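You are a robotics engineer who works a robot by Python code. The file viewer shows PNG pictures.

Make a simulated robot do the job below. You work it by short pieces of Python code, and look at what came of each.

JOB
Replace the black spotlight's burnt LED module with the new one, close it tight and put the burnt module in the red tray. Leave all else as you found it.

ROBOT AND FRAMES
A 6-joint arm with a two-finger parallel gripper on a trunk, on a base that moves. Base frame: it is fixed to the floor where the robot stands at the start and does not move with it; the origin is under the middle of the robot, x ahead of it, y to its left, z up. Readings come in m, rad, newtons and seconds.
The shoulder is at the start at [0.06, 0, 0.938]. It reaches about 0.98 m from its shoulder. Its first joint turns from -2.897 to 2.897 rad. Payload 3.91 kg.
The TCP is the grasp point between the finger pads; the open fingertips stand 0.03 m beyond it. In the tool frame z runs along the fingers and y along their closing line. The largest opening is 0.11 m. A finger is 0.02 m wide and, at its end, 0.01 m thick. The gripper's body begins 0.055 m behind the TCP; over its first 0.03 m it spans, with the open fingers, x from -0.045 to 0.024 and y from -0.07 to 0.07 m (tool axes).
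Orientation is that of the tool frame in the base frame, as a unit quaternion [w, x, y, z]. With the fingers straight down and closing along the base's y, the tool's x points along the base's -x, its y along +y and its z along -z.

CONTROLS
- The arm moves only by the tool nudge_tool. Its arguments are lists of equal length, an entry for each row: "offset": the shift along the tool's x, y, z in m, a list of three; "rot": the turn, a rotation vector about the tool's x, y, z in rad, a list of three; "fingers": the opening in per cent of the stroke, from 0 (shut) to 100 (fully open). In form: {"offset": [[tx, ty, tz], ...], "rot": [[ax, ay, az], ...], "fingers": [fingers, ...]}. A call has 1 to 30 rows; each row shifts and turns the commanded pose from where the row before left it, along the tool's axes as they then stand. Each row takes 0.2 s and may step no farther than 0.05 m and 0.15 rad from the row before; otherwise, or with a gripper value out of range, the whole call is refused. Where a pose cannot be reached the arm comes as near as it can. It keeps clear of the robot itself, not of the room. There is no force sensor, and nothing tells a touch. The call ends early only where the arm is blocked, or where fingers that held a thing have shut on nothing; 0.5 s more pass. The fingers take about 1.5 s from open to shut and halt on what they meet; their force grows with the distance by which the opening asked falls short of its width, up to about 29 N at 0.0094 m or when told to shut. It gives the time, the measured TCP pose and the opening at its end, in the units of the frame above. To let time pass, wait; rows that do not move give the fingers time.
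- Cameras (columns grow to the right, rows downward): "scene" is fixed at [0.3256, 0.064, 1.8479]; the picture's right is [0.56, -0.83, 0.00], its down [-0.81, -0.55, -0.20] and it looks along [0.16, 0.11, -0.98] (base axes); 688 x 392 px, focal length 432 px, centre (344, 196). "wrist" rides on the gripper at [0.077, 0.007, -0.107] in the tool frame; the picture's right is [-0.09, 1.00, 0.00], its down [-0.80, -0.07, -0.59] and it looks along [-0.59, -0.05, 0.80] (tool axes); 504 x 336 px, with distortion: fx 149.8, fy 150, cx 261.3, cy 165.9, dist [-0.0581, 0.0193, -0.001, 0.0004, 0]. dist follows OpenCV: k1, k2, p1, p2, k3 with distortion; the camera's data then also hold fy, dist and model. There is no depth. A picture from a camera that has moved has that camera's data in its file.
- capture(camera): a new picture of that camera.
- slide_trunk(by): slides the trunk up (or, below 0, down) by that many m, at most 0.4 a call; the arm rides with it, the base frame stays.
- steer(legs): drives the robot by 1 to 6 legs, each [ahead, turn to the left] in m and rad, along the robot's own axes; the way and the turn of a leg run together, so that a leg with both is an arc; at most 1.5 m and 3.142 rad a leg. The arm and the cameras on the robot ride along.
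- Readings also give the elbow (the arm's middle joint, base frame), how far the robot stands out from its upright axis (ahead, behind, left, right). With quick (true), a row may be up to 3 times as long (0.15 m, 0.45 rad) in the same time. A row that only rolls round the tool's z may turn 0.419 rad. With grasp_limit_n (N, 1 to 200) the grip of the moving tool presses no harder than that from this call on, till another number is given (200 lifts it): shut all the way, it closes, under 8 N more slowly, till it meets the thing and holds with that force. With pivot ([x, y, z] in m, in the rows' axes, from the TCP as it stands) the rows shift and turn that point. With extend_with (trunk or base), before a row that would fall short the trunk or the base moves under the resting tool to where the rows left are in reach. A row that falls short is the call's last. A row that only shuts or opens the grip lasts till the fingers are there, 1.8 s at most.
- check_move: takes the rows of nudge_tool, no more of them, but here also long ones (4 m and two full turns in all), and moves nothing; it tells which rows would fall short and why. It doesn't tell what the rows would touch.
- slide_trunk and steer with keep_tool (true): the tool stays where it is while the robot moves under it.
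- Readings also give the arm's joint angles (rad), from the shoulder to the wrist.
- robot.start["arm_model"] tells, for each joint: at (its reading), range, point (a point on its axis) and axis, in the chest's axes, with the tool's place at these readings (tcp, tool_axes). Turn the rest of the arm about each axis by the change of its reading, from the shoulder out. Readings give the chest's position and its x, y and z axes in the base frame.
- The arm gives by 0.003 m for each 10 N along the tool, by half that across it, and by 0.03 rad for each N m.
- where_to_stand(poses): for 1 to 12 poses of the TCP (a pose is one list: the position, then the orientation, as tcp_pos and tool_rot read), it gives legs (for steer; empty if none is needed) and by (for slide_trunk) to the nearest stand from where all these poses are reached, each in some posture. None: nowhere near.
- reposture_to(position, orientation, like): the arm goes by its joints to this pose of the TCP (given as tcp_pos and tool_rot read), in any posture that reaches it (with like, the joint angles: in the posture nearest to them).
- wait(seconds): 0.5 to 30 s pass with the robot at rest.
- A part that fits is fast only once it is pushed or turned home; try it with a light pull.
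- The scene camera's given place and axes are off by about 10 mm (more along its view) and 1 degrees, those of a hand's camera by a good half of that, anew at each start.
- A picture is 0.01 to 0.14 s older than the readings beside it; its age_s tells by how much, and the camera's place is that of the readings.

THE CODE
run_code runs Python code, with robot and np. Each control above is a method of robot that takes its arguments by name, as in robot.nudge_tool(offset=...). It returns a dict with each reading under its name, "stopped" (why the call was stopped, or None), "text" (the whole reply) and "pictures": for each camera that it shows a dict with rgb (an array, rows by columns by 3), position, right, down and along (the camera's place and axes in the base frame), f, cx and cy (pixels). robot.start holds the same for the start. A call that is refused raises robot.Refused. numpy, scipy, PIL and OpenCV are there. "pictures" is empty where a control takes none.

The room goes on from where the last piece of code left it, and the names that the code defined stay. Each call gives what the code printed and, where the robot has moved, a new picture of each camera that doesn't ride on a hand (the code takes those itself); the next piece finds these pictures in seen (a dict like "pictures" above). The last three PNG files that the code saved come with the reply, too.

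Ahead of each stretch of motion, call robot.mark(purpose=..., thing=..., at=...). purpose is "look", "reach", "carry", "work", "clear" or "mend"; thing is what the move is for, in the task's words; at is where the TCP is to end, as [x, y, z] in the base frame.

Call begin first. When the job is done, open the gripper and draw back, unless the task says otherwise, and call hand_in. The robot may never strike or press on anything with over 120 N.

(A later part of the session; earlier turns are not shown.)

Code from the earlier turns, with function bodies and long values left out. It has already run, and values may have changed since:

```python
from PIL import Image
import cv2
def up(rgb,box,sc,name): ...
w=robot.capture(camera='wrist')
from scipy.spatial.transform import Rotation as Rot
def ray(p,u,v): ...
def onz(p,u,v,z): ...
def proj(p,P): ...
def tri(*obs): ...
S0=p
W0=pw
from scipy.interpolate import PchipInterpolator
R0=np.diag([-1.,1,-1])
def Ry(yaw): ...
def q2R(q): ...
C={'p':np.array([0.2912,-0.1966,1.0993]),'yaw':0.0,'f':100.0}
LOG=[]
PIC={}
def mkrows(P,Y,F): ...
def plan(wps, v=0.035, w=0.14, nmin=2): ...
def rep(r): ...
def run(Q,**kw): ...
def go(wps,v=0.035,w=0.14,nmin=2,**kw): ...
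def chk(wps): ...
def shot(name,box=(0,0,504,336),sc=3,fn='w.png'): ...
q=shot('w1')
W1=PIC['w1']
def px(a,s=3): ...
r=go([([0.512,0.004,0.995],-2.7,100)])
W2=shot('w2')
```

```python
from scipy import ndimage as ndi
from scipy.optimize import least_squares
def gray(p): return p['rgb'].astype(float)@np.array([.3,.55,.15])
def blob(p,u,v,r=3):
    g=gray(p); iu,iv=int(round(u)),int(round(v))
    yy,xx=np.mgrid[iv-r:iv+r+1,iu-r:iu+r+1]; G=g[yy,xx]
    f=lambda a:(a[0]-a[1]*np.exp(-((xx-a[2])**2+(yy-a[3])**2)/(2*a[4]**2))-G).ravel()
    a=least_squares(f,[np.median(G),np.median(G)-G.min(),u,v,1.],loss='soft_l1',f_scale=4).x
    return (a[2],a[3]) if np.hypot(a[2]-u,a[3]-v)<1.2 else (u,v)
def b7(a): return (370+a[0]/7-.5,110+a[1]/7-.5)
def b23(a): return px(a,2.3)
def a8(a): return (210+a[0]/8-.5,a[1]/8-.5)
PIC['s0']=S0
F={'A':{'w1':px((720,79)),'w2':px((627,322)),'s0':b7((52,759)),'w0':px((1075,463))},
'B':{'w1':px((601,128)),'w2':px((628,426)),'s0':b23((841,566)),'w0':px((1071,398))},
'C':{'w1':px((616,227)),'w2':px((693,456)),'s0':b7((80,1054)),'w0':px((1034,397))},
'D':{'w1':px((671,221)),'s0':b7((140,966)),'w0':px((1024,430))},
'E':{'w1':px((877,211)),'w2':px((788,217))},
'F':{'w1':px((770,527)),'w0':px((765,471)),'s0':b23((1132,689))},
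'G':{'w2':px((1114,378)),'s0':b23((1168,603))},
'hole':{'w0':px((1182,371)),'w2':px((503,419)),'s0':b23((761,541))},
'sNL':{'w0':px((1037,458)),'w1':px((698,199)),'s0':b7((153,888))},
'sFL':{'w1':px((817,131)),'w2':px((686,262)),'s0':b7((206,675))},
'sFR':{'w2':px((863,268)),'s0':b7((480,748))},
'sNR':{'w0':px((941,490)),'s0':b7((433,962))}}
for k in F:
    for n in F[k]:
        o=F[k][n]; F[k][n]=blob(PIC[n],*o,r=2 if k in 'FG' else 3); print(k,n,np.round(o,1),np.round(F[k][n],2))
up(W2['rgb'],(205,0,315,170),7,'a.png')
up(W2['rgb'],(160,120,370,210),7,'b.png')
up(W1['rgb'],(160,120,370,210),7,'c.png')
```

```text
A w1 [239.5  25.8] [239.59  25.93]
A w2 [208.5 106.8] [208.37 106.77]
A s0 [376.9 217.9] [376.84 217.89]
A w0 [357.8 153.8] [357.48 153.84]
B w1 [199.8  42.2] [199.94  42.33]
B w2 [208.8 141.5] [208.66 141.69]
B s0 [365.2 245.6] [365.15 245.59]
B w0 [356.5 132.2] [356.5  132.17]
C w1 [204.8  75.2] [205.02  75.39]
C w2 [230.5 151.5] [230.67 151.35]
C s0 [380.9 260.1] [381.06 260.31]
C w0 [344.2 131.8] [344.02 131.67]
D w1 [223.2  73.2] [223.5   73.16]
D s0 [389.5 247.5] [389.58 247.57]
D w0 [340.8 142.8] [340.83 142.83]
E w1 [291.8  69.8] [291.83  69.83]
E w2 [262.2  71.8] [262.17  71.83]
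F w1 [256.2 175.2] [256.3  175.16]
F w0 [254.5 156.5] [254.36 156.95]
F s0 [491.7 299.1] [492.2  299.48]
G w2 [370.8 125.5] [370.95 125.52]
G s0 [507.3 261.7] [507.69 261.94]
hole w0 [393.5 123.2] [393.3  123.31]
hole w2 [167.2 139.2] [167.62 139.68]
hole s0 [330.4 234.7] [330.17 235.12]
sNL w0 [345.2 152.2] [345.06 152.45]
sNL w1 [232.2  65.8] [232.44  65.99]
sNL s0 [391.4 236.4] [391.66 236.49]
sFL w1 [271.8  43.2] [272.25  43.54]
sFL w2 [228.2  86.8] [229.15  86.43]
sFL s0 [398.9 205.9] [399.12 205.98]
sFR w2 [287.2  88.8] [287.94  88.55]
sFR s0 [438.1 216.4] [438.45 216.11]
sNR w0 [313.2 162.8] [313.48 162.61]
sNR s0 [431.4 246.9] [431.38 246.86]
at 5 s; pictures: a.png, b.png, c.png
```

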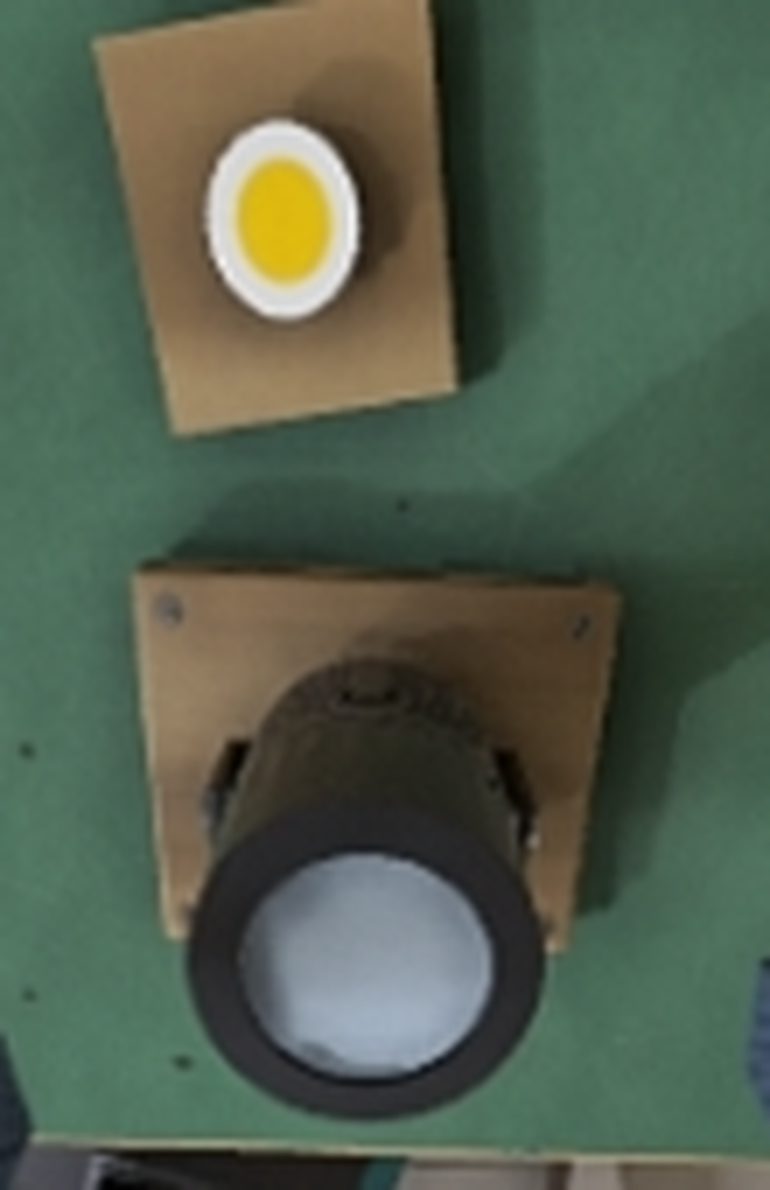

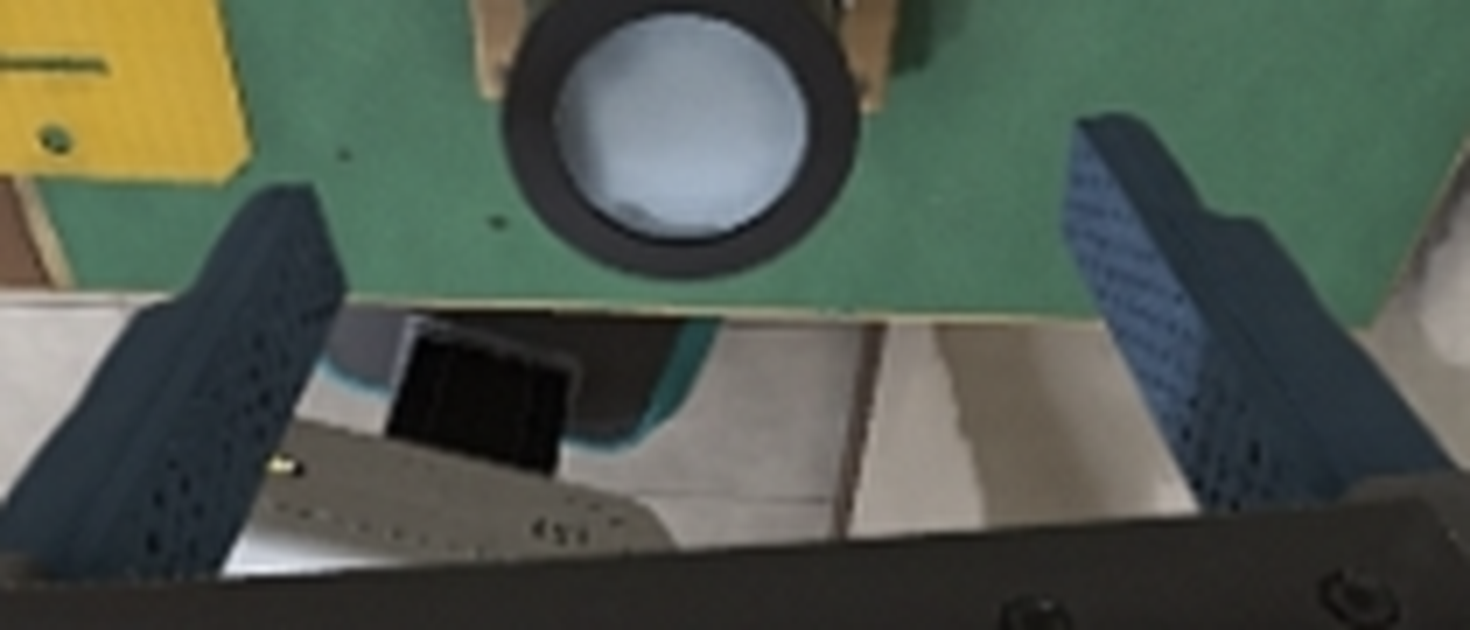

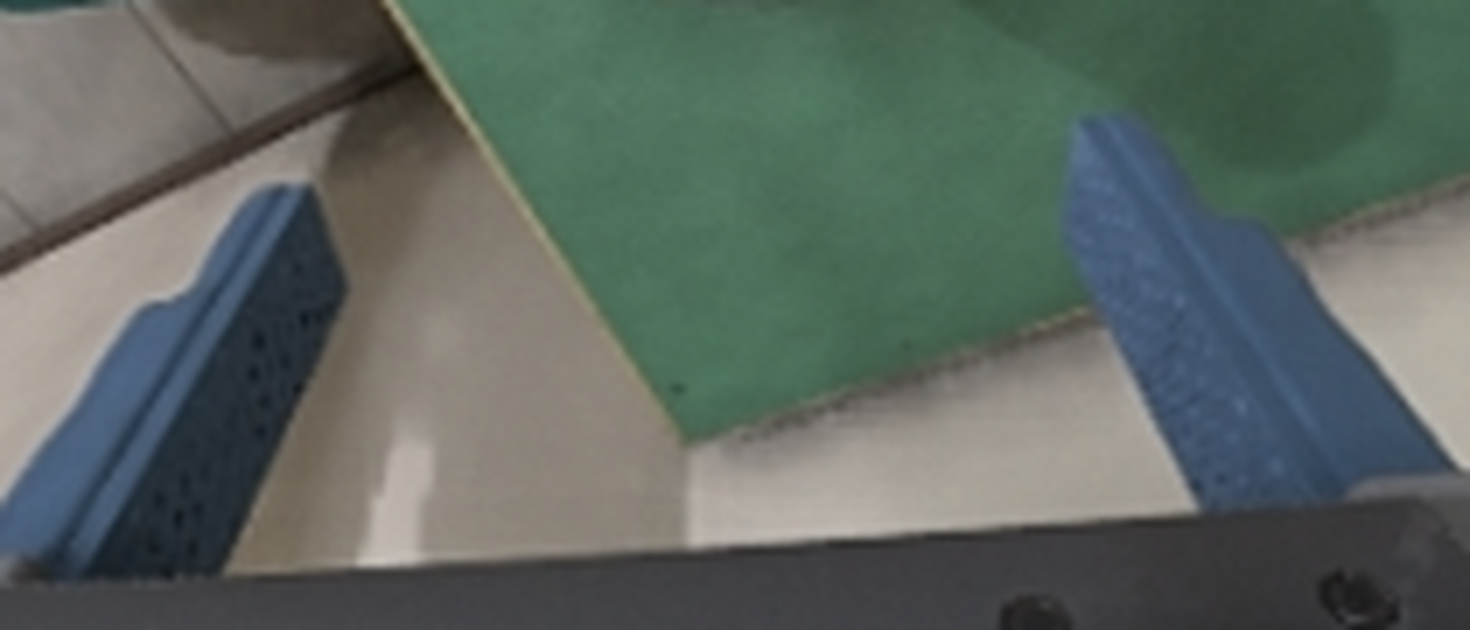

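```python
AM=robot.start['arm_model']
def fk(q,chest=(0,0,0.9361)):
    Rm=np.eye(3);t=np.zeros(3)
    for i in range(7):
        ax=np.array(AM['axis'][i]); 
        if np.linalg.norm(ax)<.5: continue
        Ri=Rot.from_rotvec(ax/np.linalg.norm(ax)*(q[i]-AM['at'][i])).as_matrix(); pt=np.array(AM['point'][i])
        t=t+Rm@(pt-Ri@pt); Rm=Rm@Ri
    return Rm@np.array(AM['tcp'])+t+np.array(chest), Rm@np.array(AM['tool_axes']).T
for c,y,f_,r_ in LOG:
    P,Rm=fk(r_['joint angles']); print((P-c)*1000,Rot.from_matrix(Rm@Ry(y).T).as_rotvec(),r_['chest position'])
for n in ('w0','w1','w2'):
    q=PIC[n];c,y=q['cmd']; print(Ry(y).T@(q['position']-c),[Ry(y).T@q[k] for k in('right','down','along')])
def edge_pts(p,c,r,sign,chan=None,ang=None,win=2.5,minstr=4):
    # subpixel edge points near the projected horizontal circle; sign=+1: brighter outside
    g=gray(p) if chan is None else p['rgb'].astype(float)@np.array(chan)
    ang=np.linspace(0,2*np.pi,48,endpoint=False) if ang is None else ang
    d=np.stack([np.cos(ang),np.sin(ang),0*ang],1); cp=cam(p)
    U=proj(cp,c+r*d); T=proj(cp,c+r*(d+1e-3*np.stack([-d[:,1],d[:,0],0*ang],1)))-U
    N=np.stack([T[:,1],-T[:,0]],1);N/=np.linalg.norm(N,axis=1)[:,None]; N*=np.sign(((U-proj(cp,c))*N).sum(1))[:,None]
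    s=np.arange(-win-1,win+1.01,.1);out=[]; gs=ndi.spline_filter(g)
    for u,n in zip(U,N):
        pr=ndi.map_coordinates(gs,[u[1]+s*n[1],u[0]+s*n[0]],order=3,prefilter=False)
        dg=ndi.gaussian_filter1d(pr,4,order=1)*10; dg=np.abs(dg) if sign==0 else dg*sign
        i=10+np.argmax(dg[10:-10])
        if 10<i<len(s)-11 and dg[i]>minstr: out.append(u+s[i]*n)
    return np.array(out)
def cam(p): return p.get('fit',p)
CIRC={}
CIRC['capin']={'x':np.array([.51,.005,.945,.021]),'obs':{}}
CIRC['ledy']={'x':np.array([.6,.05,.85,.009]),'obs':{}}
CIRC['ledw']={'x':np.array([.6,.05,.85,.015]),'obs':{}}
for n,uc,ul in (('w1',a8((440,766)),a8((875,328))),('w2',(205+367/7-.5,965/7-.5),(205+284/7-.5,220/7-.5)),('s0',b7((371,772)),b7((336,502)))):
    q=PIC[n]
    CIRC['capin']['obs'][n]=edge_pts(q,onz(q,*uc,.945),.021,-1)
    CIRC['ledy']['obs'][n]=edge_pts(q,onz(q,*ul,.85),.009,1,chan=[-.5,-.5,1],win=2)
    CIRC['ledw']['obs'][n]=edge_pts(q,onz(q,*ul,.85),.0148,-1,win=2)
    print([len(CIRC[k]['obs'][n]) for k in CIRC])
Rc0=np.mean([Ry(PIC[n]['cmd'][1]).T@np.stack([PIC[n][k] for k in('right','down','along')],1) for n in('w0','w1','w2')],0); U_,_,V_=np.linalg.svd(Rc0);Rc0=U_@V_
tc0=np.array([.077,.007,-.107])
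def mkcam(q,he,dv):
    o={k:q[k] for k in('f','cx','cy','fy','dist') if k in q}
    if 'cmd' in q:
        Rt=Rot.from_rotvec(dv[3:]).as_matrix()@Ry(q['cmd'][1]); o['position']=q['cmd'][0]+dv[:3]+Rt@(tc0+he[:3]); Rm=Rt@Rot.from_rotvec(he[3:]).as_matrix()@Rc0
    else:
        o['position']=q['position']+dv[:3]; Rm=Rot.from_rotvec(dv[3:]).as_matrix()@np.stack([q[k] for k in('right','down','along')],1)
    o['right'],o['down'],o['along']=Rm.T; return o
def norm_pts(q,U):
    if 'dist' in q:
        K=np.array([[q['f'],0,q['cx']],[0,q['fy'],q['cy']],[0,0,1.]])
        x=cv2.undistortPointsIter(np.array(U,float).reshape(-1,1,2),K,np.array(q['dist'],float),None,None,(3,30,1e-9))[:,0]
    else: x=(np.array(U)-[q['cx'],q['cy']])/q['f']
    return np.c_[x,np.ones(len(x))]
def circ_res(cp,U,x):
    D=norm_pts(cp,U)@np.stack([cp['right'],cp['down'],cp['along']]); P=cp['position']+D*((x[2]-cp['position'][2])/D[:,2])[:,None]
    d=P-x[:3]; rr=np.linalg.norm(d,axis=1); return (rr-x[3])*cp['f']/((x[:3]-cp['position'])@cp['along'])
FING=[((160+313/7-.5,120+184/7-.5),(.01,-.055,.03)),((160+348/7-.5,120+288/7-.5),(-.01,-.055,.03)),((160+1076/7-.5,120+120/7-.5),(.01,.055,.03)),((160+1060/7-.5,120+230/7-.5),(-.01,.055,.03))]
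PLANE={'table':['A','B','C','D','E','F','G'],'base':['sNL','sFL','sFR','sNR']}
PT={}
def BA(names,wf=0.0,verbose=True):
    global HE
    fk_=[k for k in F if sum(n in names for n in F[k])>=2]; ck=list(CIRC)
    x0=[np.zeros(6)]+[np.zeros(6) for n in names]+[PT.get(k,onz(PIC[list(F[k])[0]],*list(F[k].values())[0],.82)) for k in fk_]+[CIRC[k]['x'] for k in ck]
    sp=np.cumsum([len(a) for a in x0])[:-1]
    def un(x):
        a=np.split(x,sp); return a[0],dict(zip(names,a[1:])),dict(zip(fk_,a[1+len(names):])),dict(zip(ck,a[1+len(names)+len(fk_):]))
    def res(x,show=False):
        he,dv,P,Cc=un(x); R=[he[:3]/.005,he[3:]/.01]; cs={n:mkcam(PIC[n],he,dv[n]) for n in names}
        for n in names:
            q=PIC[n]
            if 'cmd' in q:
                ld=q.get('loaded',1); R+=[dv[n][:3]/.0006/ld,dv[n][3:]/.003/ld]
            else: R+=[dv[n][:3]/.012,dv[n][3:]/.018]
        for n in names:
            ks=[k for k in fk_ if n in F[k]]
            if ks:
                e=proj(cs[n],[P[k] for k in ks])-np.array([F[k][n] for k in ks]); R.append((e/np.array([.5 if k[0] in 'sh' else .25 for k in ks])[:,None]).ravel())
                if show: print(n,{k:np.round(a,1).tolist() for k,a in zip(ks,e)})
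        for g in PLANE.values():
            z=np.array([P[k][2] for k in g if k in P]); R.append((z-z.mean())/.0002)
        for k in ck:
            for n,U in CIRC[k]['obs'].items():
                if n in names:
                    e=circ_res(cs[n],U,Cc[k]); R.append(e/.6)
                    if show: print(k,n,'%.2f %.2f'%(e.mean(),e.std()),end=' | ')
        q={'cmd':(np.zeros(3),0.),**{k:W0[k] for k in('f','cx','cy','fy','dist')}}; cf=mkcam(q,he,np.zeros(6))
        e=proj(cf,[R0@np.array(b) for a,b in FING])-np.array([a for a,b in FING]); R.append(e.ravel()*wf)
        if show: print('\nfing',e.round(1).tolist())
        return np.concatenate(R)
    s=least_squares(res,np.concatenate(x0),loss='soft_l1',f_scale=2,x_scale=.001); he,dv,P,Cc=un(s.x); HE=he
    sd=un(np.sqrt(np.diag(np.linalg.pinv(s.jac.T@s.jac))))
    if verbose: res(s.x,True)
    print('he',he,sd[0])
    for n in names:
        PIC[n]['fit']=mkcam(PIC[n],he,dv[n]); PIC[n]['dv']=dv[n]
        if verbose: print(n,dv[n])
    PT.update(P)
    if verbose:
        for k in P: print(k,P[k],sd[2][k])
    for k in ck: CIRC[k]['x']=Cc[k]; print(k,Cc[k],sd[3][k])
BA(['s0','w0','w1','w2'])
```

```text
[ 0.0946  0.2797 -1.6507] [-0.0047  0.0009 -0.0024] [-0.0004, -0.0003, 0.9361]
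[ 0.4168 -0.4019 -0.6521] [-0.0018 -0.0024 -0.0002] [-0.0001, -0.0003, 0.9361]
[ 0.0774  0.0069 -0.1074] [array([-0.0891,  0.996 , -0.0009]), array([-0.8015, -0.0722, -0.5937]), array([-0.5914, -0.0522,  0.8047])]
[ 0.0776  0.0071 -0.1056] [array([-0.0913,  0.9958, -0.0003]), array([-0.7978, -0.0732, -0.5985]), array([-0.596 , -0.0543,  0.8011])]
[ 0.0781  0.0078 -0.1081] [array([-0.0879,  0.9962, -0.0019]), array([-0.8009, -0.0718, -0.5946]), array([-0.5924, -0.0508,  0.804 ])]
[48, 48, 48]
[48, 48, 48]
[48, 48, 48]
s0 {'A': [0.1, 0.0], 'B': [-0.1, 0.4], 'C': [-0.0, -0.1], 'D': [-0.1, -0.1], 'F': [-0.1, 0.1], 'G': [0.0, -0.0], 'hole': [0.2, -0.0], 'sNL': [-0.0, -0.1], 'sFL': [0.2, -0.0], 'sFR': [0.1, -0.2], 'sNR': [-0.0, -0.0]}
w0 {'A': [-0.3, -0.2], 'B': [3.8, 0.6], 'C': [-0.1, -0.1], 'D': [-0.2, -0.0], 'F': [0.0, 0.0], 'hole': [0.1, -0.2], 'sNL': [-0.2, -0.2], 'sNR': [-0.1, -0.1]}
w1 {'A': [0.0, -0.1], 'B': [-0.1, 0.0], 'C': [-0.1, -0.0], 'D': [-0.0, -0.0], 'E': [0.4, 0.1], 'F': [0.1, 0.1], 'sNL': [0.0, -0.0], 'sFL': [0.0, 0.0]}
w2 {'A': [0.0, -0.0], 'B': [0.3, -0.2], 'C': [0.1, -0.1], 'E': [-0.2, 0.2], 'G': [-0.0, 0.0], 'hole': [-0.0, -0.0], 'sFL': [-0.2, 0.1], 'sFR': [-0.0, 0.1]}
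capin w1 0.09 0.14 | capin w2 -0.14 0.18 | capin s0 0.10 0.12 | ledy w1 0.04 0.05 | ledy w2 0.15 0.05 | ledy s0 -0.37 0.08 | ledw w1 0.06 0.25 | ledw w2 -0.10 0.11 | ledw s0 0.11 0.14 | 
fing [[1.8, -0.9], [2.2, -0.3], [-1.5, -0.5], [-1.3, 0.4]]
he [ 0.0056  0.0016 -0.0009 -0.0058 -0.0185 -0.0027] [0.0015 0.0012 0.0047 0.0029 0.0042 0.0059]
s0 [-0.0105 -0.0039 -0.0052  0.0153  0.0014 -0.0148]
w0 [-0.     -0.      0.      0.0003  0.0008 -0.0005]
w1 [ 0.      0.0001 -0.0002 -0.0019 -0.0004 -0.0019]
w2 [ 0.     -0.      0.0002  0.0001  0.0005  0.0028]
A [0.4833 0.0924 0.823 ] [0.0014 0.0017 0.0058]
B [0.4117 0.0802 0.8229] [0.0015 0.0017 0.0058]
C [0.404  0.0312 0.8229] [0.0013 0.0014 0.0058]
D [0.4399 0.0302 0.8229] [0.0012 0.0013 0.0058]
E [0.5682 0.0199 0.8229] [0.0013 0.0013 0.0058]
F [ 0.4666 -0.2288  0.8229] [0.0012 0.0011 0.0058]
G [ 0.5609 -0.2176  0.8229] [0.0013 0.0014 0.0058]
hole [0.3884 0.1626 0.8259] [0.002  0.0024 0.0059]
sNL [0.4621 0.0401 0.8411] [0.0013 0.0014 0.0059]
sFL [0.533  0.0627 0.8411] [0.0013 0.0015 0.0059]
sFR [ 0.5626 -0.0264  0.8411] [0.0012 0.0012 0.0059]
sNR [ 0.4914 -0.0493  0.8411] [0.0013 0.0012 0.0059]
capin [0.5117 0.0065 0.9428 0.0211] [0.0009 0.001  0.0053 0.0002]
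ledy [0.6056 0.0578 0.8483 0.0084] [0.0015 0.0016 0.0059 0.0001]
ledw [0.6056 0.058  0.8461 0.0141] [0.0015 0.0016 0.0059 0.0002]
at 5 s; pictures: none, as the robot has not moved
```

```python
del F['B']['w0']
BA(['s0','w0','w1','w2'],wf=1.5)
def overlay(q,circles,box,sc,fn,gain=1.,pts=()):
    im=Image.fromarray((255*(q['rgb']/255.)**(1/gain)).astype(np.uint8)).crop(box); im=np.array(im.resize((im.width*sc,im.height*sc),Image.LANCZOS))
    a=np.linspace(0,2*np.pi,48,endpoint=False); cols=[(255,0,0),(0,255,0),(0,200,255),(255,0,255),(255,255,0),(255,128,0)]
    for i,x in enumerate(circles):
        for u in proj(cam(q),np.array(x[:3])+x[3]*np.stack([np.cos(a),np.sin(a),0*a],1)):
            cv2.circle(im,(int(round((u[0]+.5-box[0])*sc)),int(round((u[1]+.5-box[1])*sc))),1,cols[i%6],-1)
    for P in pts:
        u=proj(cam(q),P)[0]; cv2.drawMarker(im,(int(round((u[0]+.5-box[0])*sc)),int(round((u[1]+.5-box[1])*sc))),(255,0,0),0,10)
    Image.fromarray(im).save(fn)
c=CIRC['capin']['x']
overlay(W2,[[c[0],c[1],c[2],.0295],[c[0],c[1],c[2]-.05,.0295],[c[0],c[1],c[2]-.1,.0295]],(215,75,300,165),11,'a.png',gain=1.8)
up(S0['rgb'],(245,40,340,100),14,'b.png')
```

```text
s0 {'A': [0.1, 0.0], 'B': [-0.1, 0.3], 'C': [-0.0, -0.1], 'D': [-0.1, -0.0], 'F': [-0.1, 0.0], 'G': [0.0, -0.1], 'hole': [0.2, 0.0], 'sNL': [-0.0, -0.0], 'sFL': [0.2, 0.0], 'sFR': [0.1, -0.2], 'sNR': [-0.0, -0.0]}
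w0 {'A': [-0.1, -0.1], 'C': [0.0, -0.0], 'D': [-0.0, 0.1], 'F': [0.1, 0.0], 'hole': [0.2, -0.1], 'sNL': [-0.1, -0.1], 'sNR': [-0.0, -0.0]}
w1 {'A': [-0.0, -0.1], 'B': [-0.0, -0.1], 'C': [-0.1, 0.0], 'D': [-0.1, 0.0], 'E': [0.4, 0.1], 'F': [0.1, 0.1], 'sNL': [0.0, -0.0], 'sFL': [-0.0, 0.0]}
w2 {'A': [0.0, 0.0], 'B': [0.2, -0.2], 'C': [0.1, -0.0], 'E': [-0.2, 0.2], 'G': [0.0, 0.1], 'hole': [0.1, -0.1], 'sFL': [-0.1, -0.0], 'sFR': [-0.0, 0.1]}
capin w1 0.10 0.14 | capin w2 -0.16 0.18 | capin s0 0.12 0.12 | ledy w1 0.04 0.04 | ledy w2 0.15 0.05 | ledy s0 -0.37 0.08 | ledw w1 0.06 0.25 | ledw w2 -0.10 0.11 | ledw s0 0.12 0.14 | 
fing [[0.0, -0.6], [0.7, 0.4], [-0.4, -0.2], [-0.3, 1.0]]
he [ 0.0039  0.0019  0.003  -0.0046 -0.0185 -0.0033] [0.0008 0.0007 0.0009 0.0026 0.0041 0.0044]
s0 [-0.0066 -0.0047 -0.0134  0.0145  0.0044 -0.0145]
w0 [-0.     -0.     -0.0001 -0.0006  0.0009  0.0004]
w1 [-0.0002  0.0003 -0.0002 -0.0016  0.0004 -0.0021]
w2 [ 0.0003 -0.0003  0.0004 -0.0011 -0.0002  0.0026]
A [0.4829 0.0907 0.8215] [0.001  0.0011 0.0019]
B [0.412  0.0787 0.8215] [0.0011 0.0011 0.0019]
C [0.4041 0.0298 0.8214] [0.001  0.0009 0.0019]
D [0.4398 0.0288 0.8214] [0.0009 0.0009 0.0019]
E [0.5672 0.0188 0.8214] [0.0009 0.0009 0.0019]
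F [ 0.4665 -0.2283  0.8214] [0.0011 0.001  0.0019]
G [ 0.56   -0.217   0.8214] [0.0011 0.0013 0.0019]
hole [0.3886 0.1604 0.8237] [0.0015 0.0017 0.0023]
sNL [0.4619 0.0387 0.8391] [0.001  0.001  0.0022]
sFL [0.5322 0.0612 0.8391] [0.001  0.001  0.0022]
sFR [ 0.5616 -0.0273  0.8391] [0.001  0.001  0.0022]
sNR [ 0.4911 -0.0501  0.8391] [0.0012 0.0011 0.0022]
capin [0.5113 0.0055 0.9409 0.0209] [0.0006 0.0006 0.0013 0.0001]
ledy [0.6043 0.0563 0.8469 0.0084] [0.0011 0.001  0.0022 0.0001]
ledw [0.6043 0.0566 0.8447 0.014 ] [0.0011 0.001  0.0022 0.0001]
at 5 s; pictures: a.png, b.png
```

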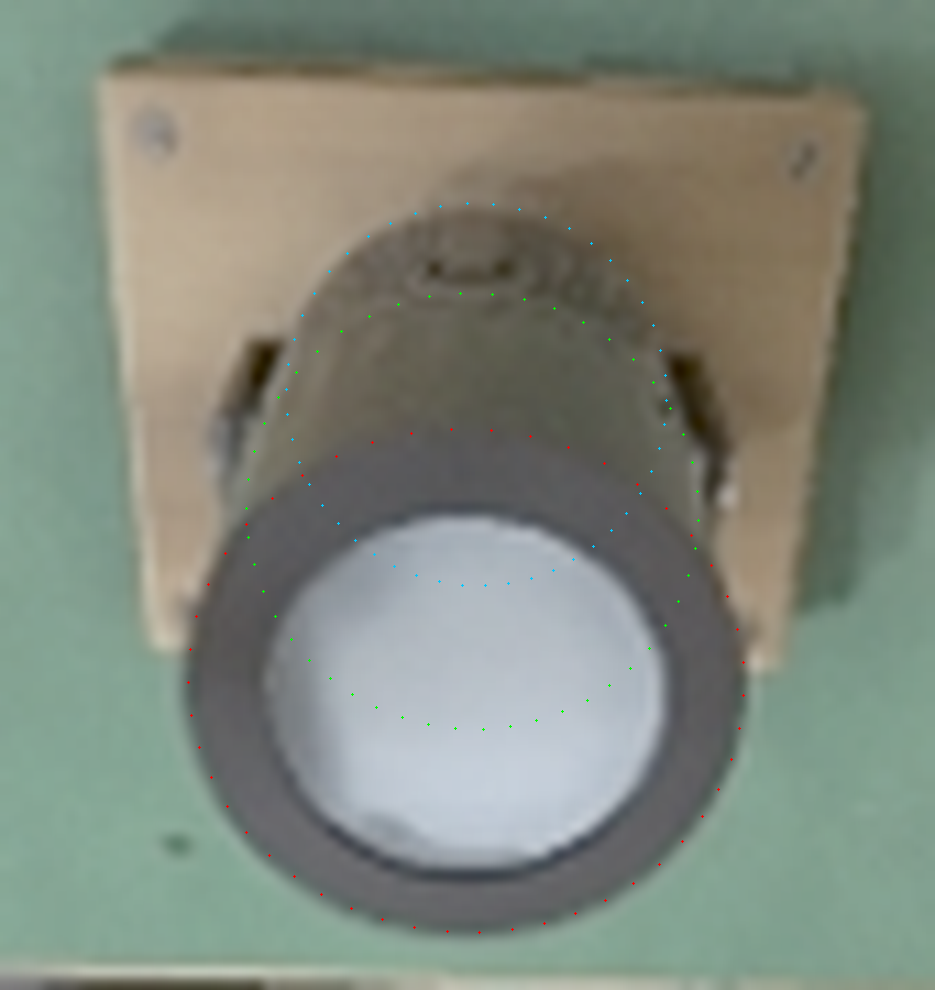

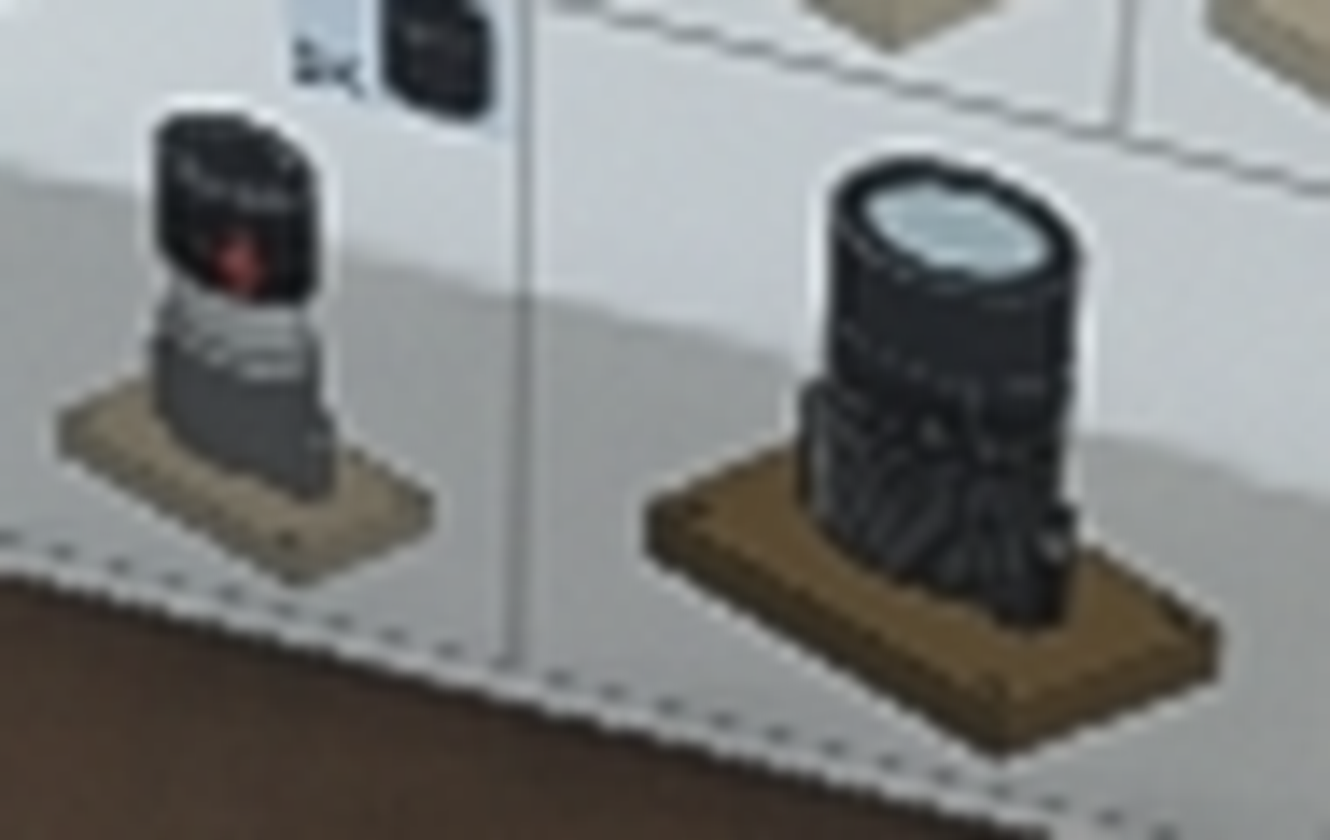

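```python
AX=np.array([0.5114,0.0055])
robot.mark(purpose='reach',thing="black spotlight's cap",at=[*AX,0.941])
r=go([([*AX,0.941],-2.7,68)],v=0.018)
shot('w3',(160,60,370,220),5,'a.png')
r=run(np.array([[*AX,0.941,-2.7,0]]))
shot('w4',(160,60,370,220),5,'b.png')
```

```text
t 6.8 cmd [0.5114 0.0055 0.941 ] yaw -2.700 | dpos mm [-0.3  0.9 -0.9] drot [-0.001  0.006  0.002] open 0.0744 q [-0.014, 0.218, 0.0, 1.943, -0.002, 0.984, 2.714] chest z 0.9361  
t 8.0 cmd [0.5114 0.0055 0.941 ] yaw -2.700 | dpos mm [0.7 0.5 1.3] drot [-0.     0.002 -0.   ] open 0.059 q [-0.014, 0.216, 0.0, 1.943, -0.002, 0.984, 2.712] chest z 0.9361
at 8 s; pictures: scene, a.png, b.png
```

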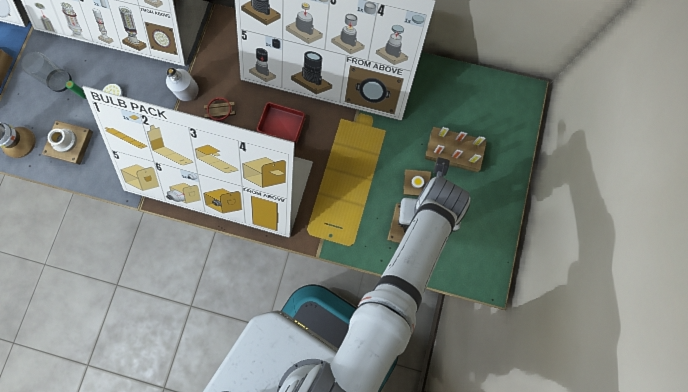

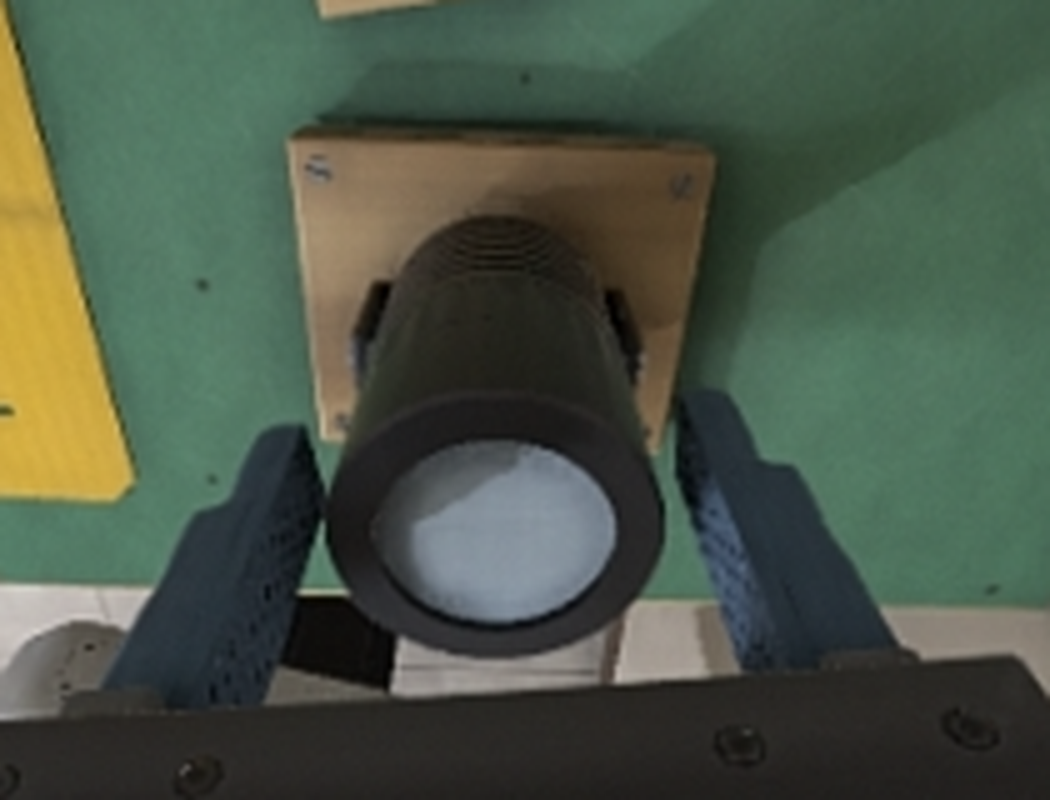

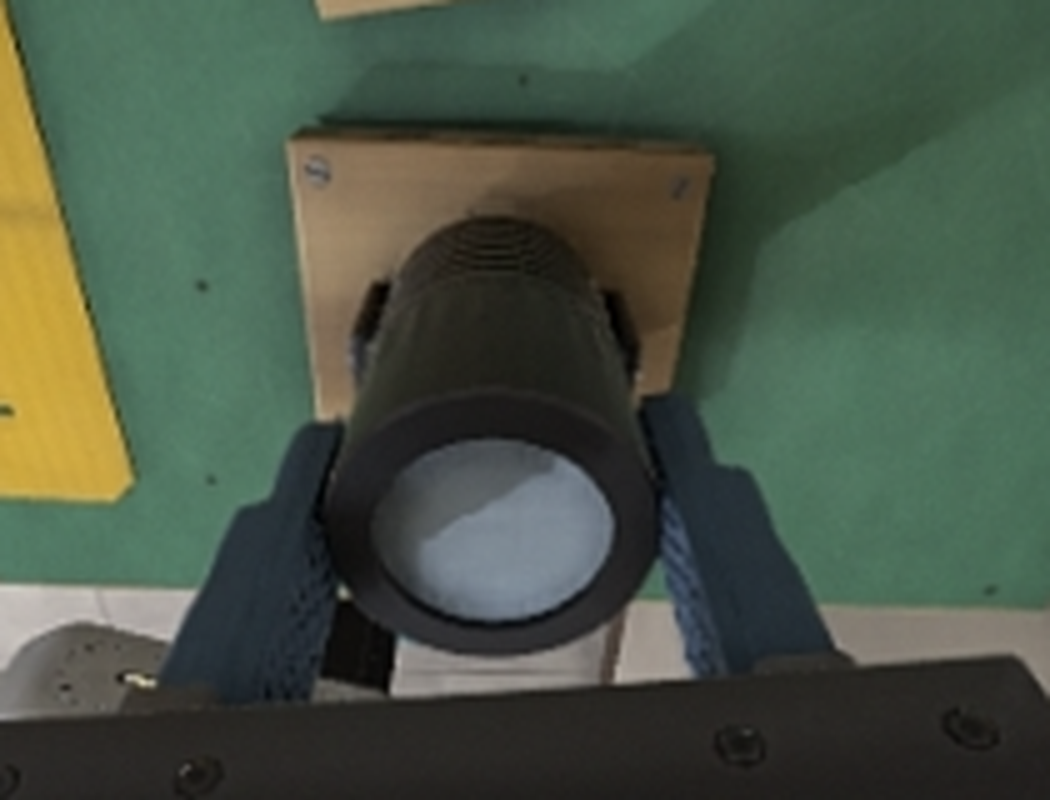

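```python
def fitcirc(q,x,sign,free='xyz',chan=None,ang=None,win=2.5,it=2,minstr=4):
    x=np.array(x,float); idx=['xyzr'.index(a) for a in free]
    for _ in range(it):
        U=edge_pts(q,x[:3],x[3],sign,chan,ang,win,minstr)
        def f(a):
            y=x.copy();y[idx]=a;return circ_res(cam(q),U,y)
        s=least_squares(f,x[idx],loss='soft_l1',f_scale=.2,x_scale=.001); x[idx]=s.x; win=min(win,1.5)
    return x,len(U),float(np.round(s.fun.std(),2)),U
_shot=shot
def shot(name,box=(0,0,504,336),sc=3,fn='w.png'):
    q=_shot(name,box,sc,fn); q['fit']=mkcam(q,HE,np.zeros(6)); return q
for n in('w3','w4'): PIC[n]['fit']=mkcam(PIC[n],HE,np.zeros(6))
def capintool(n):
    q=PIC[n]; q2=dict(q); q2['fit']=mkcam(q,HE,np.zeros(6)); x,k,sd,U=fitcirc(q2,[*q['cmd'][0],.0209],-1,win=4)
    print(n,'cap top in tool mm',(Ry(q['cmd'][1]).T@(x[:3]-q['cmd'][0])*1000).round(2),k,sd)
capintool('w3');capintool('w4')
robot.mark(purpose='work',thing="black spotlight's cap (unscrew)",at=[*AX,0.945])
r=go([([*AX,0.942],-1.5,0)])
shot('w5',(110,20,420,220),4,'a.png');capintool('w5')
```

```text
w3 cap top in tool mm [-2.49  0.21  2.69] 47 0.39
w4 cap top in tool mm [-2.21 -0.2   2.81] 47 0.41
t 10.4 cmd [0.5114 0.0055 0.942 ] yaw -1.500 | dpos mm [0.6 0.2 0.3] drot [-0.003 -0.003  0.001] open 0.0592 q [-0.012, 0.215, 0.0, 1.941, -0.002, 0.984, 1.513] chest z 0.9381  
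w5 cap top in tool mm [-1.95 -0.26  2.55] 48 0.36
at 10 s; pictures: scene, a.png
```

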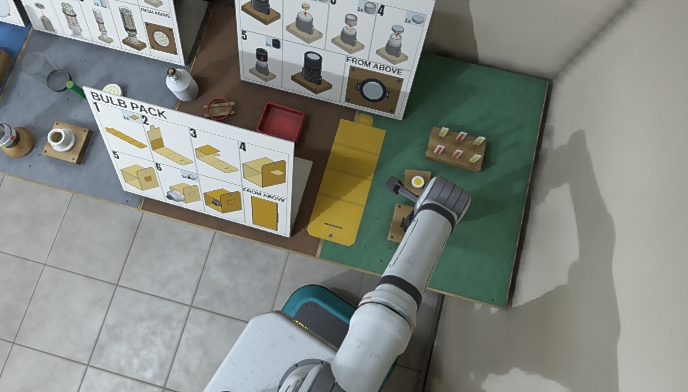

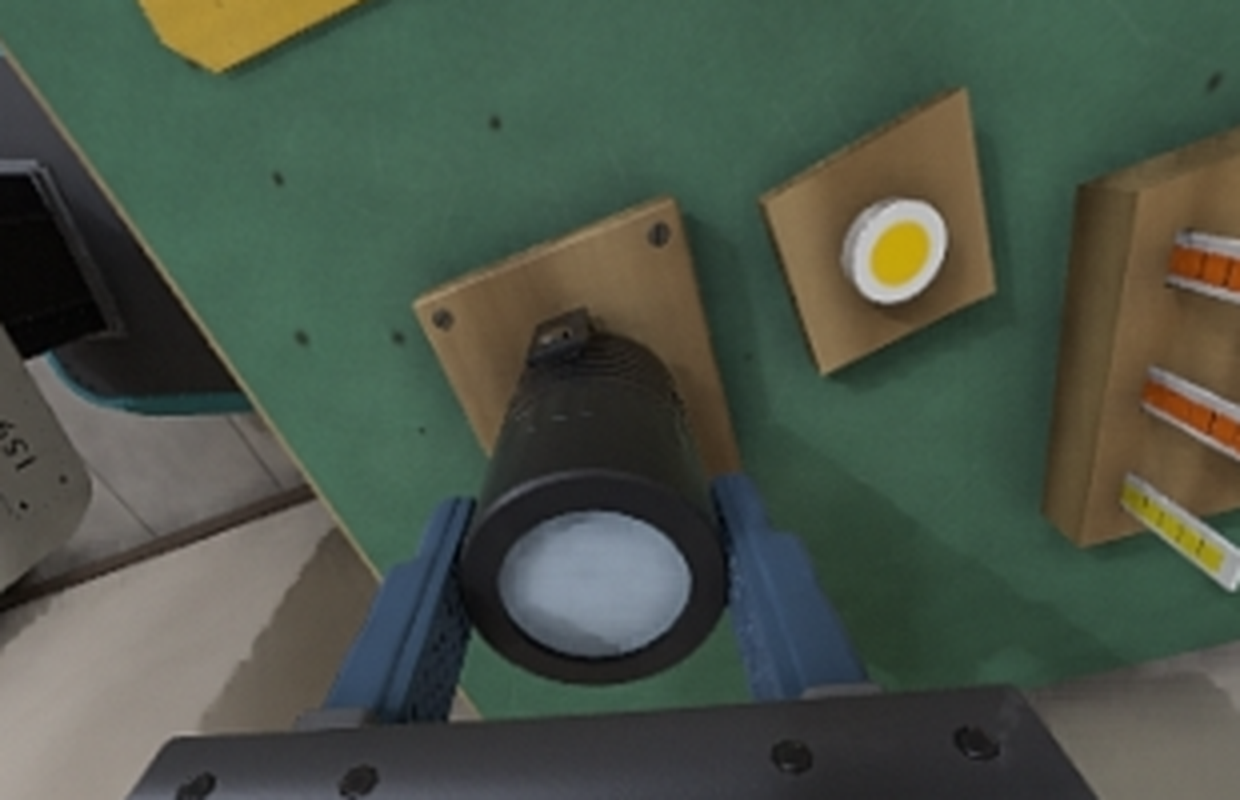

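```python
def blob2(p,u,v,r,sig):
    g=p['rgb'].astype(float)@np.array([1,.3,-.5] if sig>1.5 else [.3,.55,.15]); iu,iv=int(round(u)),int(round(v))
    if not(r+3<iu<500-r-3 and r+3<iv<190): return None
    dog=ndi.gaussian_filter(g,sig)-ndi.gaussian_filter(g,sig*2); sub=dog[iv-3:iv+4,iu-3:iu+4]; j,i=np.unravel_index(sub.argmin(),sub.shape); iu+=i-3;iv+=j-3
    yy,xx=np.mgrid[iv-r:iv+r+1,iu-r:iu+r+1]; m=np.hypot(xx-iu,yy-iv)<=r+.3; xx=xx[m];yy=yy[m];G=g[yy,xx]
    f=lambda a:(a[0]-a[1]*np.exp(-((xx-a[2])**2+(yy-a[3])**2)/(2*a[4]**2))-G)
    s=least_squares(f,[np.median(G),np.median(G)-G.min(),iu,iv,sig]); a=s.x
    if a[1]<8 or s.fun.std()>a[1]*.2 or np.hypot(a[2]-u,a[3]-v)>3 or abs(a[4])>2.2*sig: return None
    return (a[2],a[3])
def track(n,skip=()):
    q=PIC[n];got=[]
    for k in PT:
        if k in skip or k=='hole': continue
        u=proj(cam(q),PT[k])[0]
        if not(8<u[0]<496 and 8<u[1]<190): continue
        col=np.median(q['rgb'][int(u[1])-4:int(u[1])+5,int(u[0])-4:int(u[0])+5].reshape(-1,3),0)
        if k[0]=='s':
            if not col[0]>col[2]*1.2: continue
            b=blob2(q,*u,4,1.8)
        else:
            if not(col[1]>col[0]*1.2 and col[1]>col[2]*1.08): continue
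            b=blob2(q,*u,3,1.)
        if b is not None: F[k][n]=b;got.append(k)
    print(n,got)
for n in('w3','w4','w5'): track(n)
PIC['w4']['loaded']=3;PIC['w5']['loaded']=3
def far(q,half,near=False,c=None,n=30):
    c=AX if c is None else c
    d=c[:2]-cam(q)['position'][:2]; a=np.arctan2(d[1],d[0])+(np.pi if near else 0); return a+np.linspace(-half,half,n)
CIRC['capout']={'x':np.array([*AX,.941,.0297]),'obs':{}}
for n in('w1','w2','w3','w4'):
    q=PIC[n]
    CIRC['capin']['obs'][n]=edge_pts(q,np.r_[AX,.942],.021,-1,ang=far(q,1.4,True,n=20))
    CIRC['capout']['obs'][n]=edge_pts(q,np.r_[AX,.941],.0297,1,ang=far(q,1.4 if n!='w4' else .9,n=20))
q=PIC['w5']
CIRC['ledy']['obs']['w5']=edge_pts(q,CIRC['ledy']['x'][:3],.0084,1,chan=[-.5,-.5,1])
del CIRC['ledy']['obs']['s0']
NAMES=['s0','w0','w1','w2','w3','w4','w5']
BA(NAMES,wf=1.5)
for c,y,f_,r_ in LOG:
    P,Rm=fk(r_['joint angles'],r_['chest position']); print((P-c)*1000,Rot.from_matrix(Rm@Ry(y).T).as_rotvec(),r_['chest position'])
```

```text
w3 ['A', 'B', 'E', 'F', 'G', 'sFL', 'sFR']
w4 ['A', 'B', 'E', 'F', 'G', 'sFL', 'sFR']
w5 ['A', 'B', 'C', 'D', 'sNL', 'sFL']
s0 {'A': [0.0, 0.0], 'B': [-0.1, 0.3], 'C': [-0.1, -0.1], 'D': [-0.1, -0.0], 'F': [-0.1, -0.0], 'G': [0.1, -0.0], 'hole': [0.2, 0.0], 'sNL': [-0.0, -0.0], 'sFL': [0.1, 0.0], 'sFR': [-0.0, 0.1], 'sNR': [-0.0, 0.0]}
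w0 {'A': [-0.1, -0.1], 'C': [0.0, -0.1], 'D': [-0.1, 0.1], 'F': [0.0, 0.0], 'hole': [0.2, -0.1], 'sNL': [-0.0, -0.0], 'sNR': [0.0, 0.1]}
w1 {'A': [0.0, -0.1], 'B': [0.0, -0.2], 'C': [-0.0, -0.0], 'D': [0.0, 0.0], 'E': [0.4, 0.2], 'F': [0.1, 0.2], 'sNL': [-0.0, -0.0], 'sFL': [-0.1, -0.1]}
w2 {'A': [0.0, -0.1], 'B': [0.2, -0.2], 'C': [0.1, 0.0], 'E': [-0.1, 0.1], 'G': [-0.0, 0.0], 'hole': [0.0, -0.1], 'sFL': [-0.3, -0.0], 'sFR': [-0.2, 0.5]}
w3 {'A': [0.0, 0.1], 'B': [0.0, 0.0], 'E': [-0.1, 0.1], 'F': [0.0, 0.0], 'G': [-0.0, 0.0], 'sFL': [0.1, 0.1], 'sFR': [0.2, -0.3]}
w4 {'A': [-0.0, 0.0], 'B': [0.1, 0.0], 'E': [-0.0, -0.0], 'F': [-0.0, 0.1], 'G': [-0.0, -0.0], 'sFL': [0.0, -0.1], 'sFR': [0.0, -0.2]}
w5 {'A': [-0.0, -0.0], 'B': [0.0, -0.0], 'C': [0.0, 0.0], 'D': [-0.1, -0.0], 'sNL': [0.0, 0.0], 'sFL': [0.1, 0.1]}
capin w1 -0.02 0.11 | capin w2 0.01 0.14 | capin s0 0.05 0.12 | capin w3 -0.03 0.27 | capin w4 -0.02 0.23 | ledy w1 -0.07 0.05 | ledy w2 0.03 0.05 | ledy w5 0.03 0.05 | ledw w1 0.05 0.25 | ledw w2 -0.09 0.10 | ledw s0 0.10 0.14 | capout w1 0.08 0.29 | capout w2 -0.02 0.13 | capout w3 -0.03 0.27 | capout w4 -0.01 0.18 | 
fing [[-0.1, -0.5], [0.6, 0.4], [-0.3, -0.4], [-0.2, 0.9]]
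he [ 0.0032  0.0019  0.0029 -0.0054 -0.0147 -0.0018] [0.0007 0.0006 0.0009 0.0023 0.0035 0.0042]
s0 [-0.0011 -0.0061 -0.0103  0.0164  0.01   -0.0163]
w0 [-0.     -0.0001 -0.0001 -0.0009  0.0005  0.0003]
w1 [-0.0001  0.0003 -0.0002 -0.0027  0.0001 -0.0026]
w2 [ 0.0001 -0.0006  0.0003  0.0006 -0.0033  0.0016]
w3 [-0.      0.0003 -0.0001 -0.0011  0.0019  0.0013]
w4 [ 0.0002 -0.0001  0.0004 -0.0002 -0.001   0.0017]
w5 [ 0.0004  0.      0.0002  0.0013 -0.0011 -0.0063]
A [0.4834 0.0911 0.8199] [0.0009 0.0008 0.0015]
B [0.4122 0.0793 0.82  ] [0.001  0.0009 0.0015]
C [0.4043 0.0302 0.8199] [0.0009 0.0008 0.0015]
D [0.4401 0.0291 0.8199] [0.0008 0.0007 0.0015]
E [0.568  0.0186 0.8199] [0.0007 0.0007 0.0015]
F [ 0.4664 -0.2288  0.8199] [0.001  0.0009 0.0015]
G [ 0.5601 -0.2178  0.8199] [0.001  0.0011 0.0015]
hole [0.389  0.1613 0.8222] [0.0014 0.0014 0.0021]
sNL [0.4622 0.0389 0.8383] [0.0009 0.0008 0.0016]
sFL [0.5327 0.0615 0.8383] [0.0008 0.0007 0.0016]
sFR [ 0.5613 -0.0275  0.8383] [0.0007 0.0007 0.0016]
sNR [ 0.4912 -0.0502  0.8383] [0.0012 0.001  0.0017]
capin [0.5117 0.0055 0.9437 0.021 ] [0.0006 0.0005 0.0011 0.0001]
ledy [0.6051 0.0563 0.8461 0.0086] [0.0008 0.0008 0.0018 0.0001]
ledw [0.605  0.0565 0.844  0.0141] [0.0008 0.0008 0.0019 0.0001]
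capout [0.5117 0.0056 0.9424 0.0296] [0.0006 0.0005 0.0011 0.0003]
[-0.3054 -0.0203 -1.6507] [-0.0047  0.0009 -0.0024] [-0.0004, -0.0003, 0.9361]
[ 0.3168 -0.7019 -0.6521] [-0.0018 -0.0024 -0.0002] [-0.0001, -0.0003, 0.9361]
[-0.4907  0.0723 -1.899 ] [-0.0017  0.0036  0.001 ] [-0.0002, -0.0003, 0.9361]
[-0.4972  0.0723 -0.9967] [-0.0017  0.0016  0.003 ] [-0.0002, -0.0003, 0.9361]
[1.0661 0.679  1.1129] [-0.0016 -0.0014  0.    ] [0.0006, 0.0012, 0.9381]
at 10 s; pictures: none, as the robot has not moved
```

```python
def locate(n,ld=3):
    q=PIC[n]; q['loaded']=ld; ks=[k for k in F if n in F[k] and k in PT]
    def f(dv):
        e=proj(mkcam(q,HE,dv),[PT[k] for k in ks])-np.array([F[k][n] for k in ks])
        return np.r_[e.ravel()/.15,dv[:3]/.0006/ld,dv[3:]/.003/min(ld,2)]
    s=least_squares(f,np.zeros(6),loss='soft_l1',f_scale=2,x_scale=.001); q['fit']=mkcam(q,HE,s.x);q['dv']=s.x
    print(n,'tool offset mm',(s.x[:3]*1000).round(2),s.x[3:].round(4),'sd',(np.sqrt(np.diag(np.linalg.inv(s.jac.T@s.jac)))[:3]*1000).round(2),'rms px %.2f'%(np.sqrt((s.fun[:-6]**2).mean())*.15))
AX=np.array([0.5117,0.0056])
r=go([([*AX,0.946],0.6,0)])
shot('w6',(110,20,420,220),4,'a.png');capintool('w6');track('w6');locate('w6',5)
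print((fk(r['joint angles'],r['chest position'])[0]-C['p'])*1000)
```

```text
t 13.9 cmd [0.5117 0.0056 0.946 ] yaw 0.600 | dpos mm [ 2.1  0.  -4. ] drot [ 0.001 -0.002  0.001] open 0.0592 q [-0.014, 0.215, 0.0, 1.941, 0.0, 0.984, -0.586] chest z 0.9381  
w6 cap top in tool mm [-2.46 -0.42  3.15] 48 0.45
w6 ['A', 'B', 'C', 'D', 'G', 'sNL', 'sFR', 'sNR']
w6 tool offset mm [-0.06  0.39 -3.23] [-0.0006  0.     -0.0027] sd [0.44 0.26 0.25] rms px 0.06
[ 1.0502  2.2239 -2.8875]
at 14 s; pictures: scene, a.png
```

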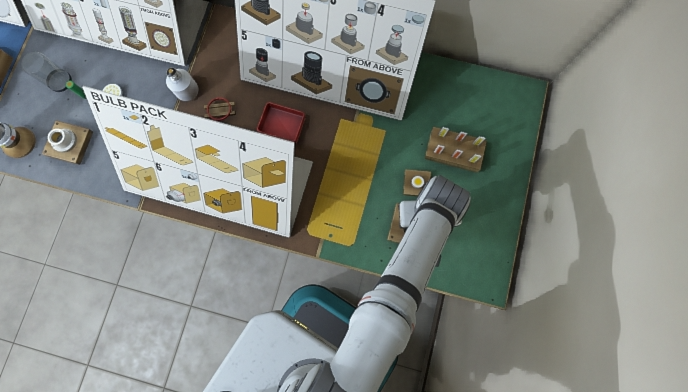

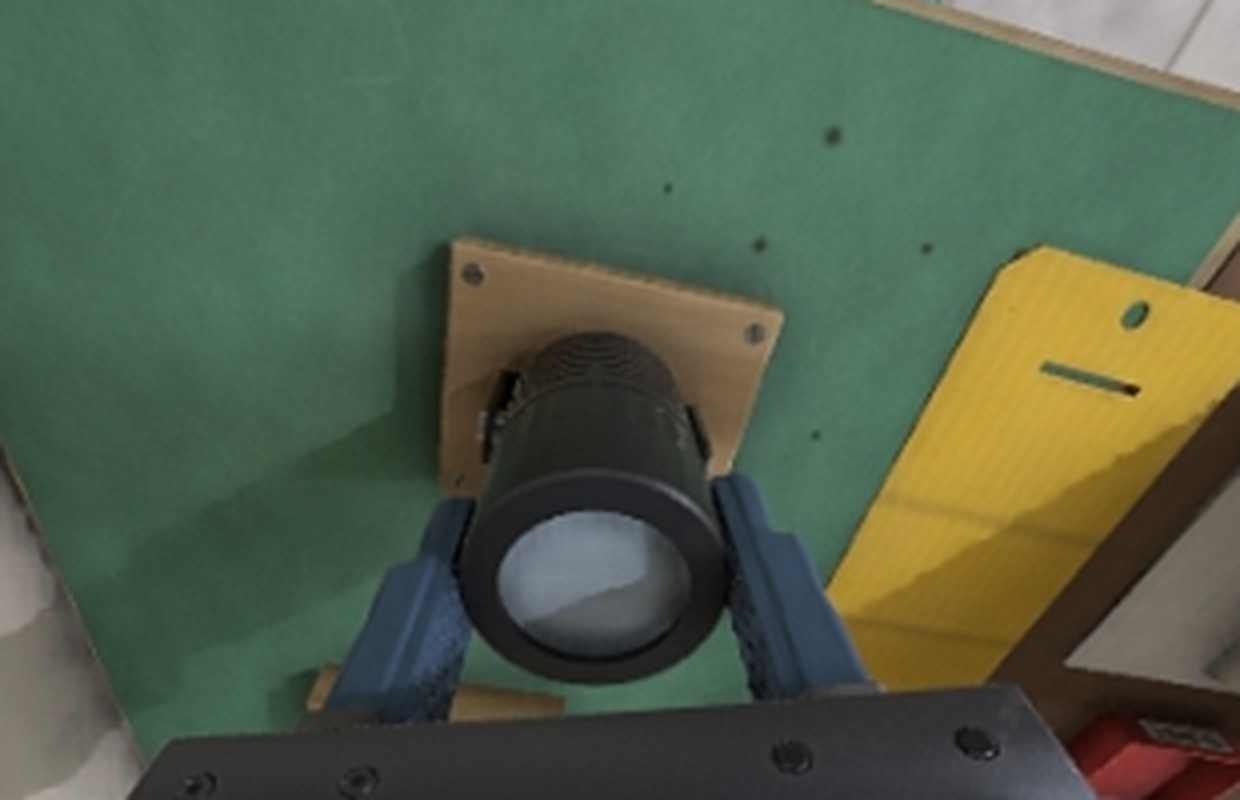

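```python
r=go([([*AX,0.946],2.9,0)],w=0.28)
shot('w7',(110,20,420,220),4,'a.png');capintool('w7');track('w7');locate('w7',5)
print((fk(r['joint angles'],r['chest position'])[0]-C['p'])*1000)
```

```text
t 16.3 cmd [0.5117 0.0056 0.946 ] yaw 2.900 | dpos mm [-0.3  1.7 -2.5] drot [ 0.002  0.002 -0.001] open 0.0592 q [-0.012, 0.213, 0.0, 1.941, 0.003, 0.988, -2.889] chest z 0.9381  
w7 cap top in tool mm [-2.73 -0.42  3.53] 47 0.4
w7 ['sFR', 'sNR']
w7 tool offset mm [ 0.19  0.15 -1.72] [ 0.0005 -0.0003 -0.0078] sd [0.61 0.64 0.94] rms px 0.05
[-0.0745  1.8235 -1.9844]
at 16 s; pictures: scene, a.png
```

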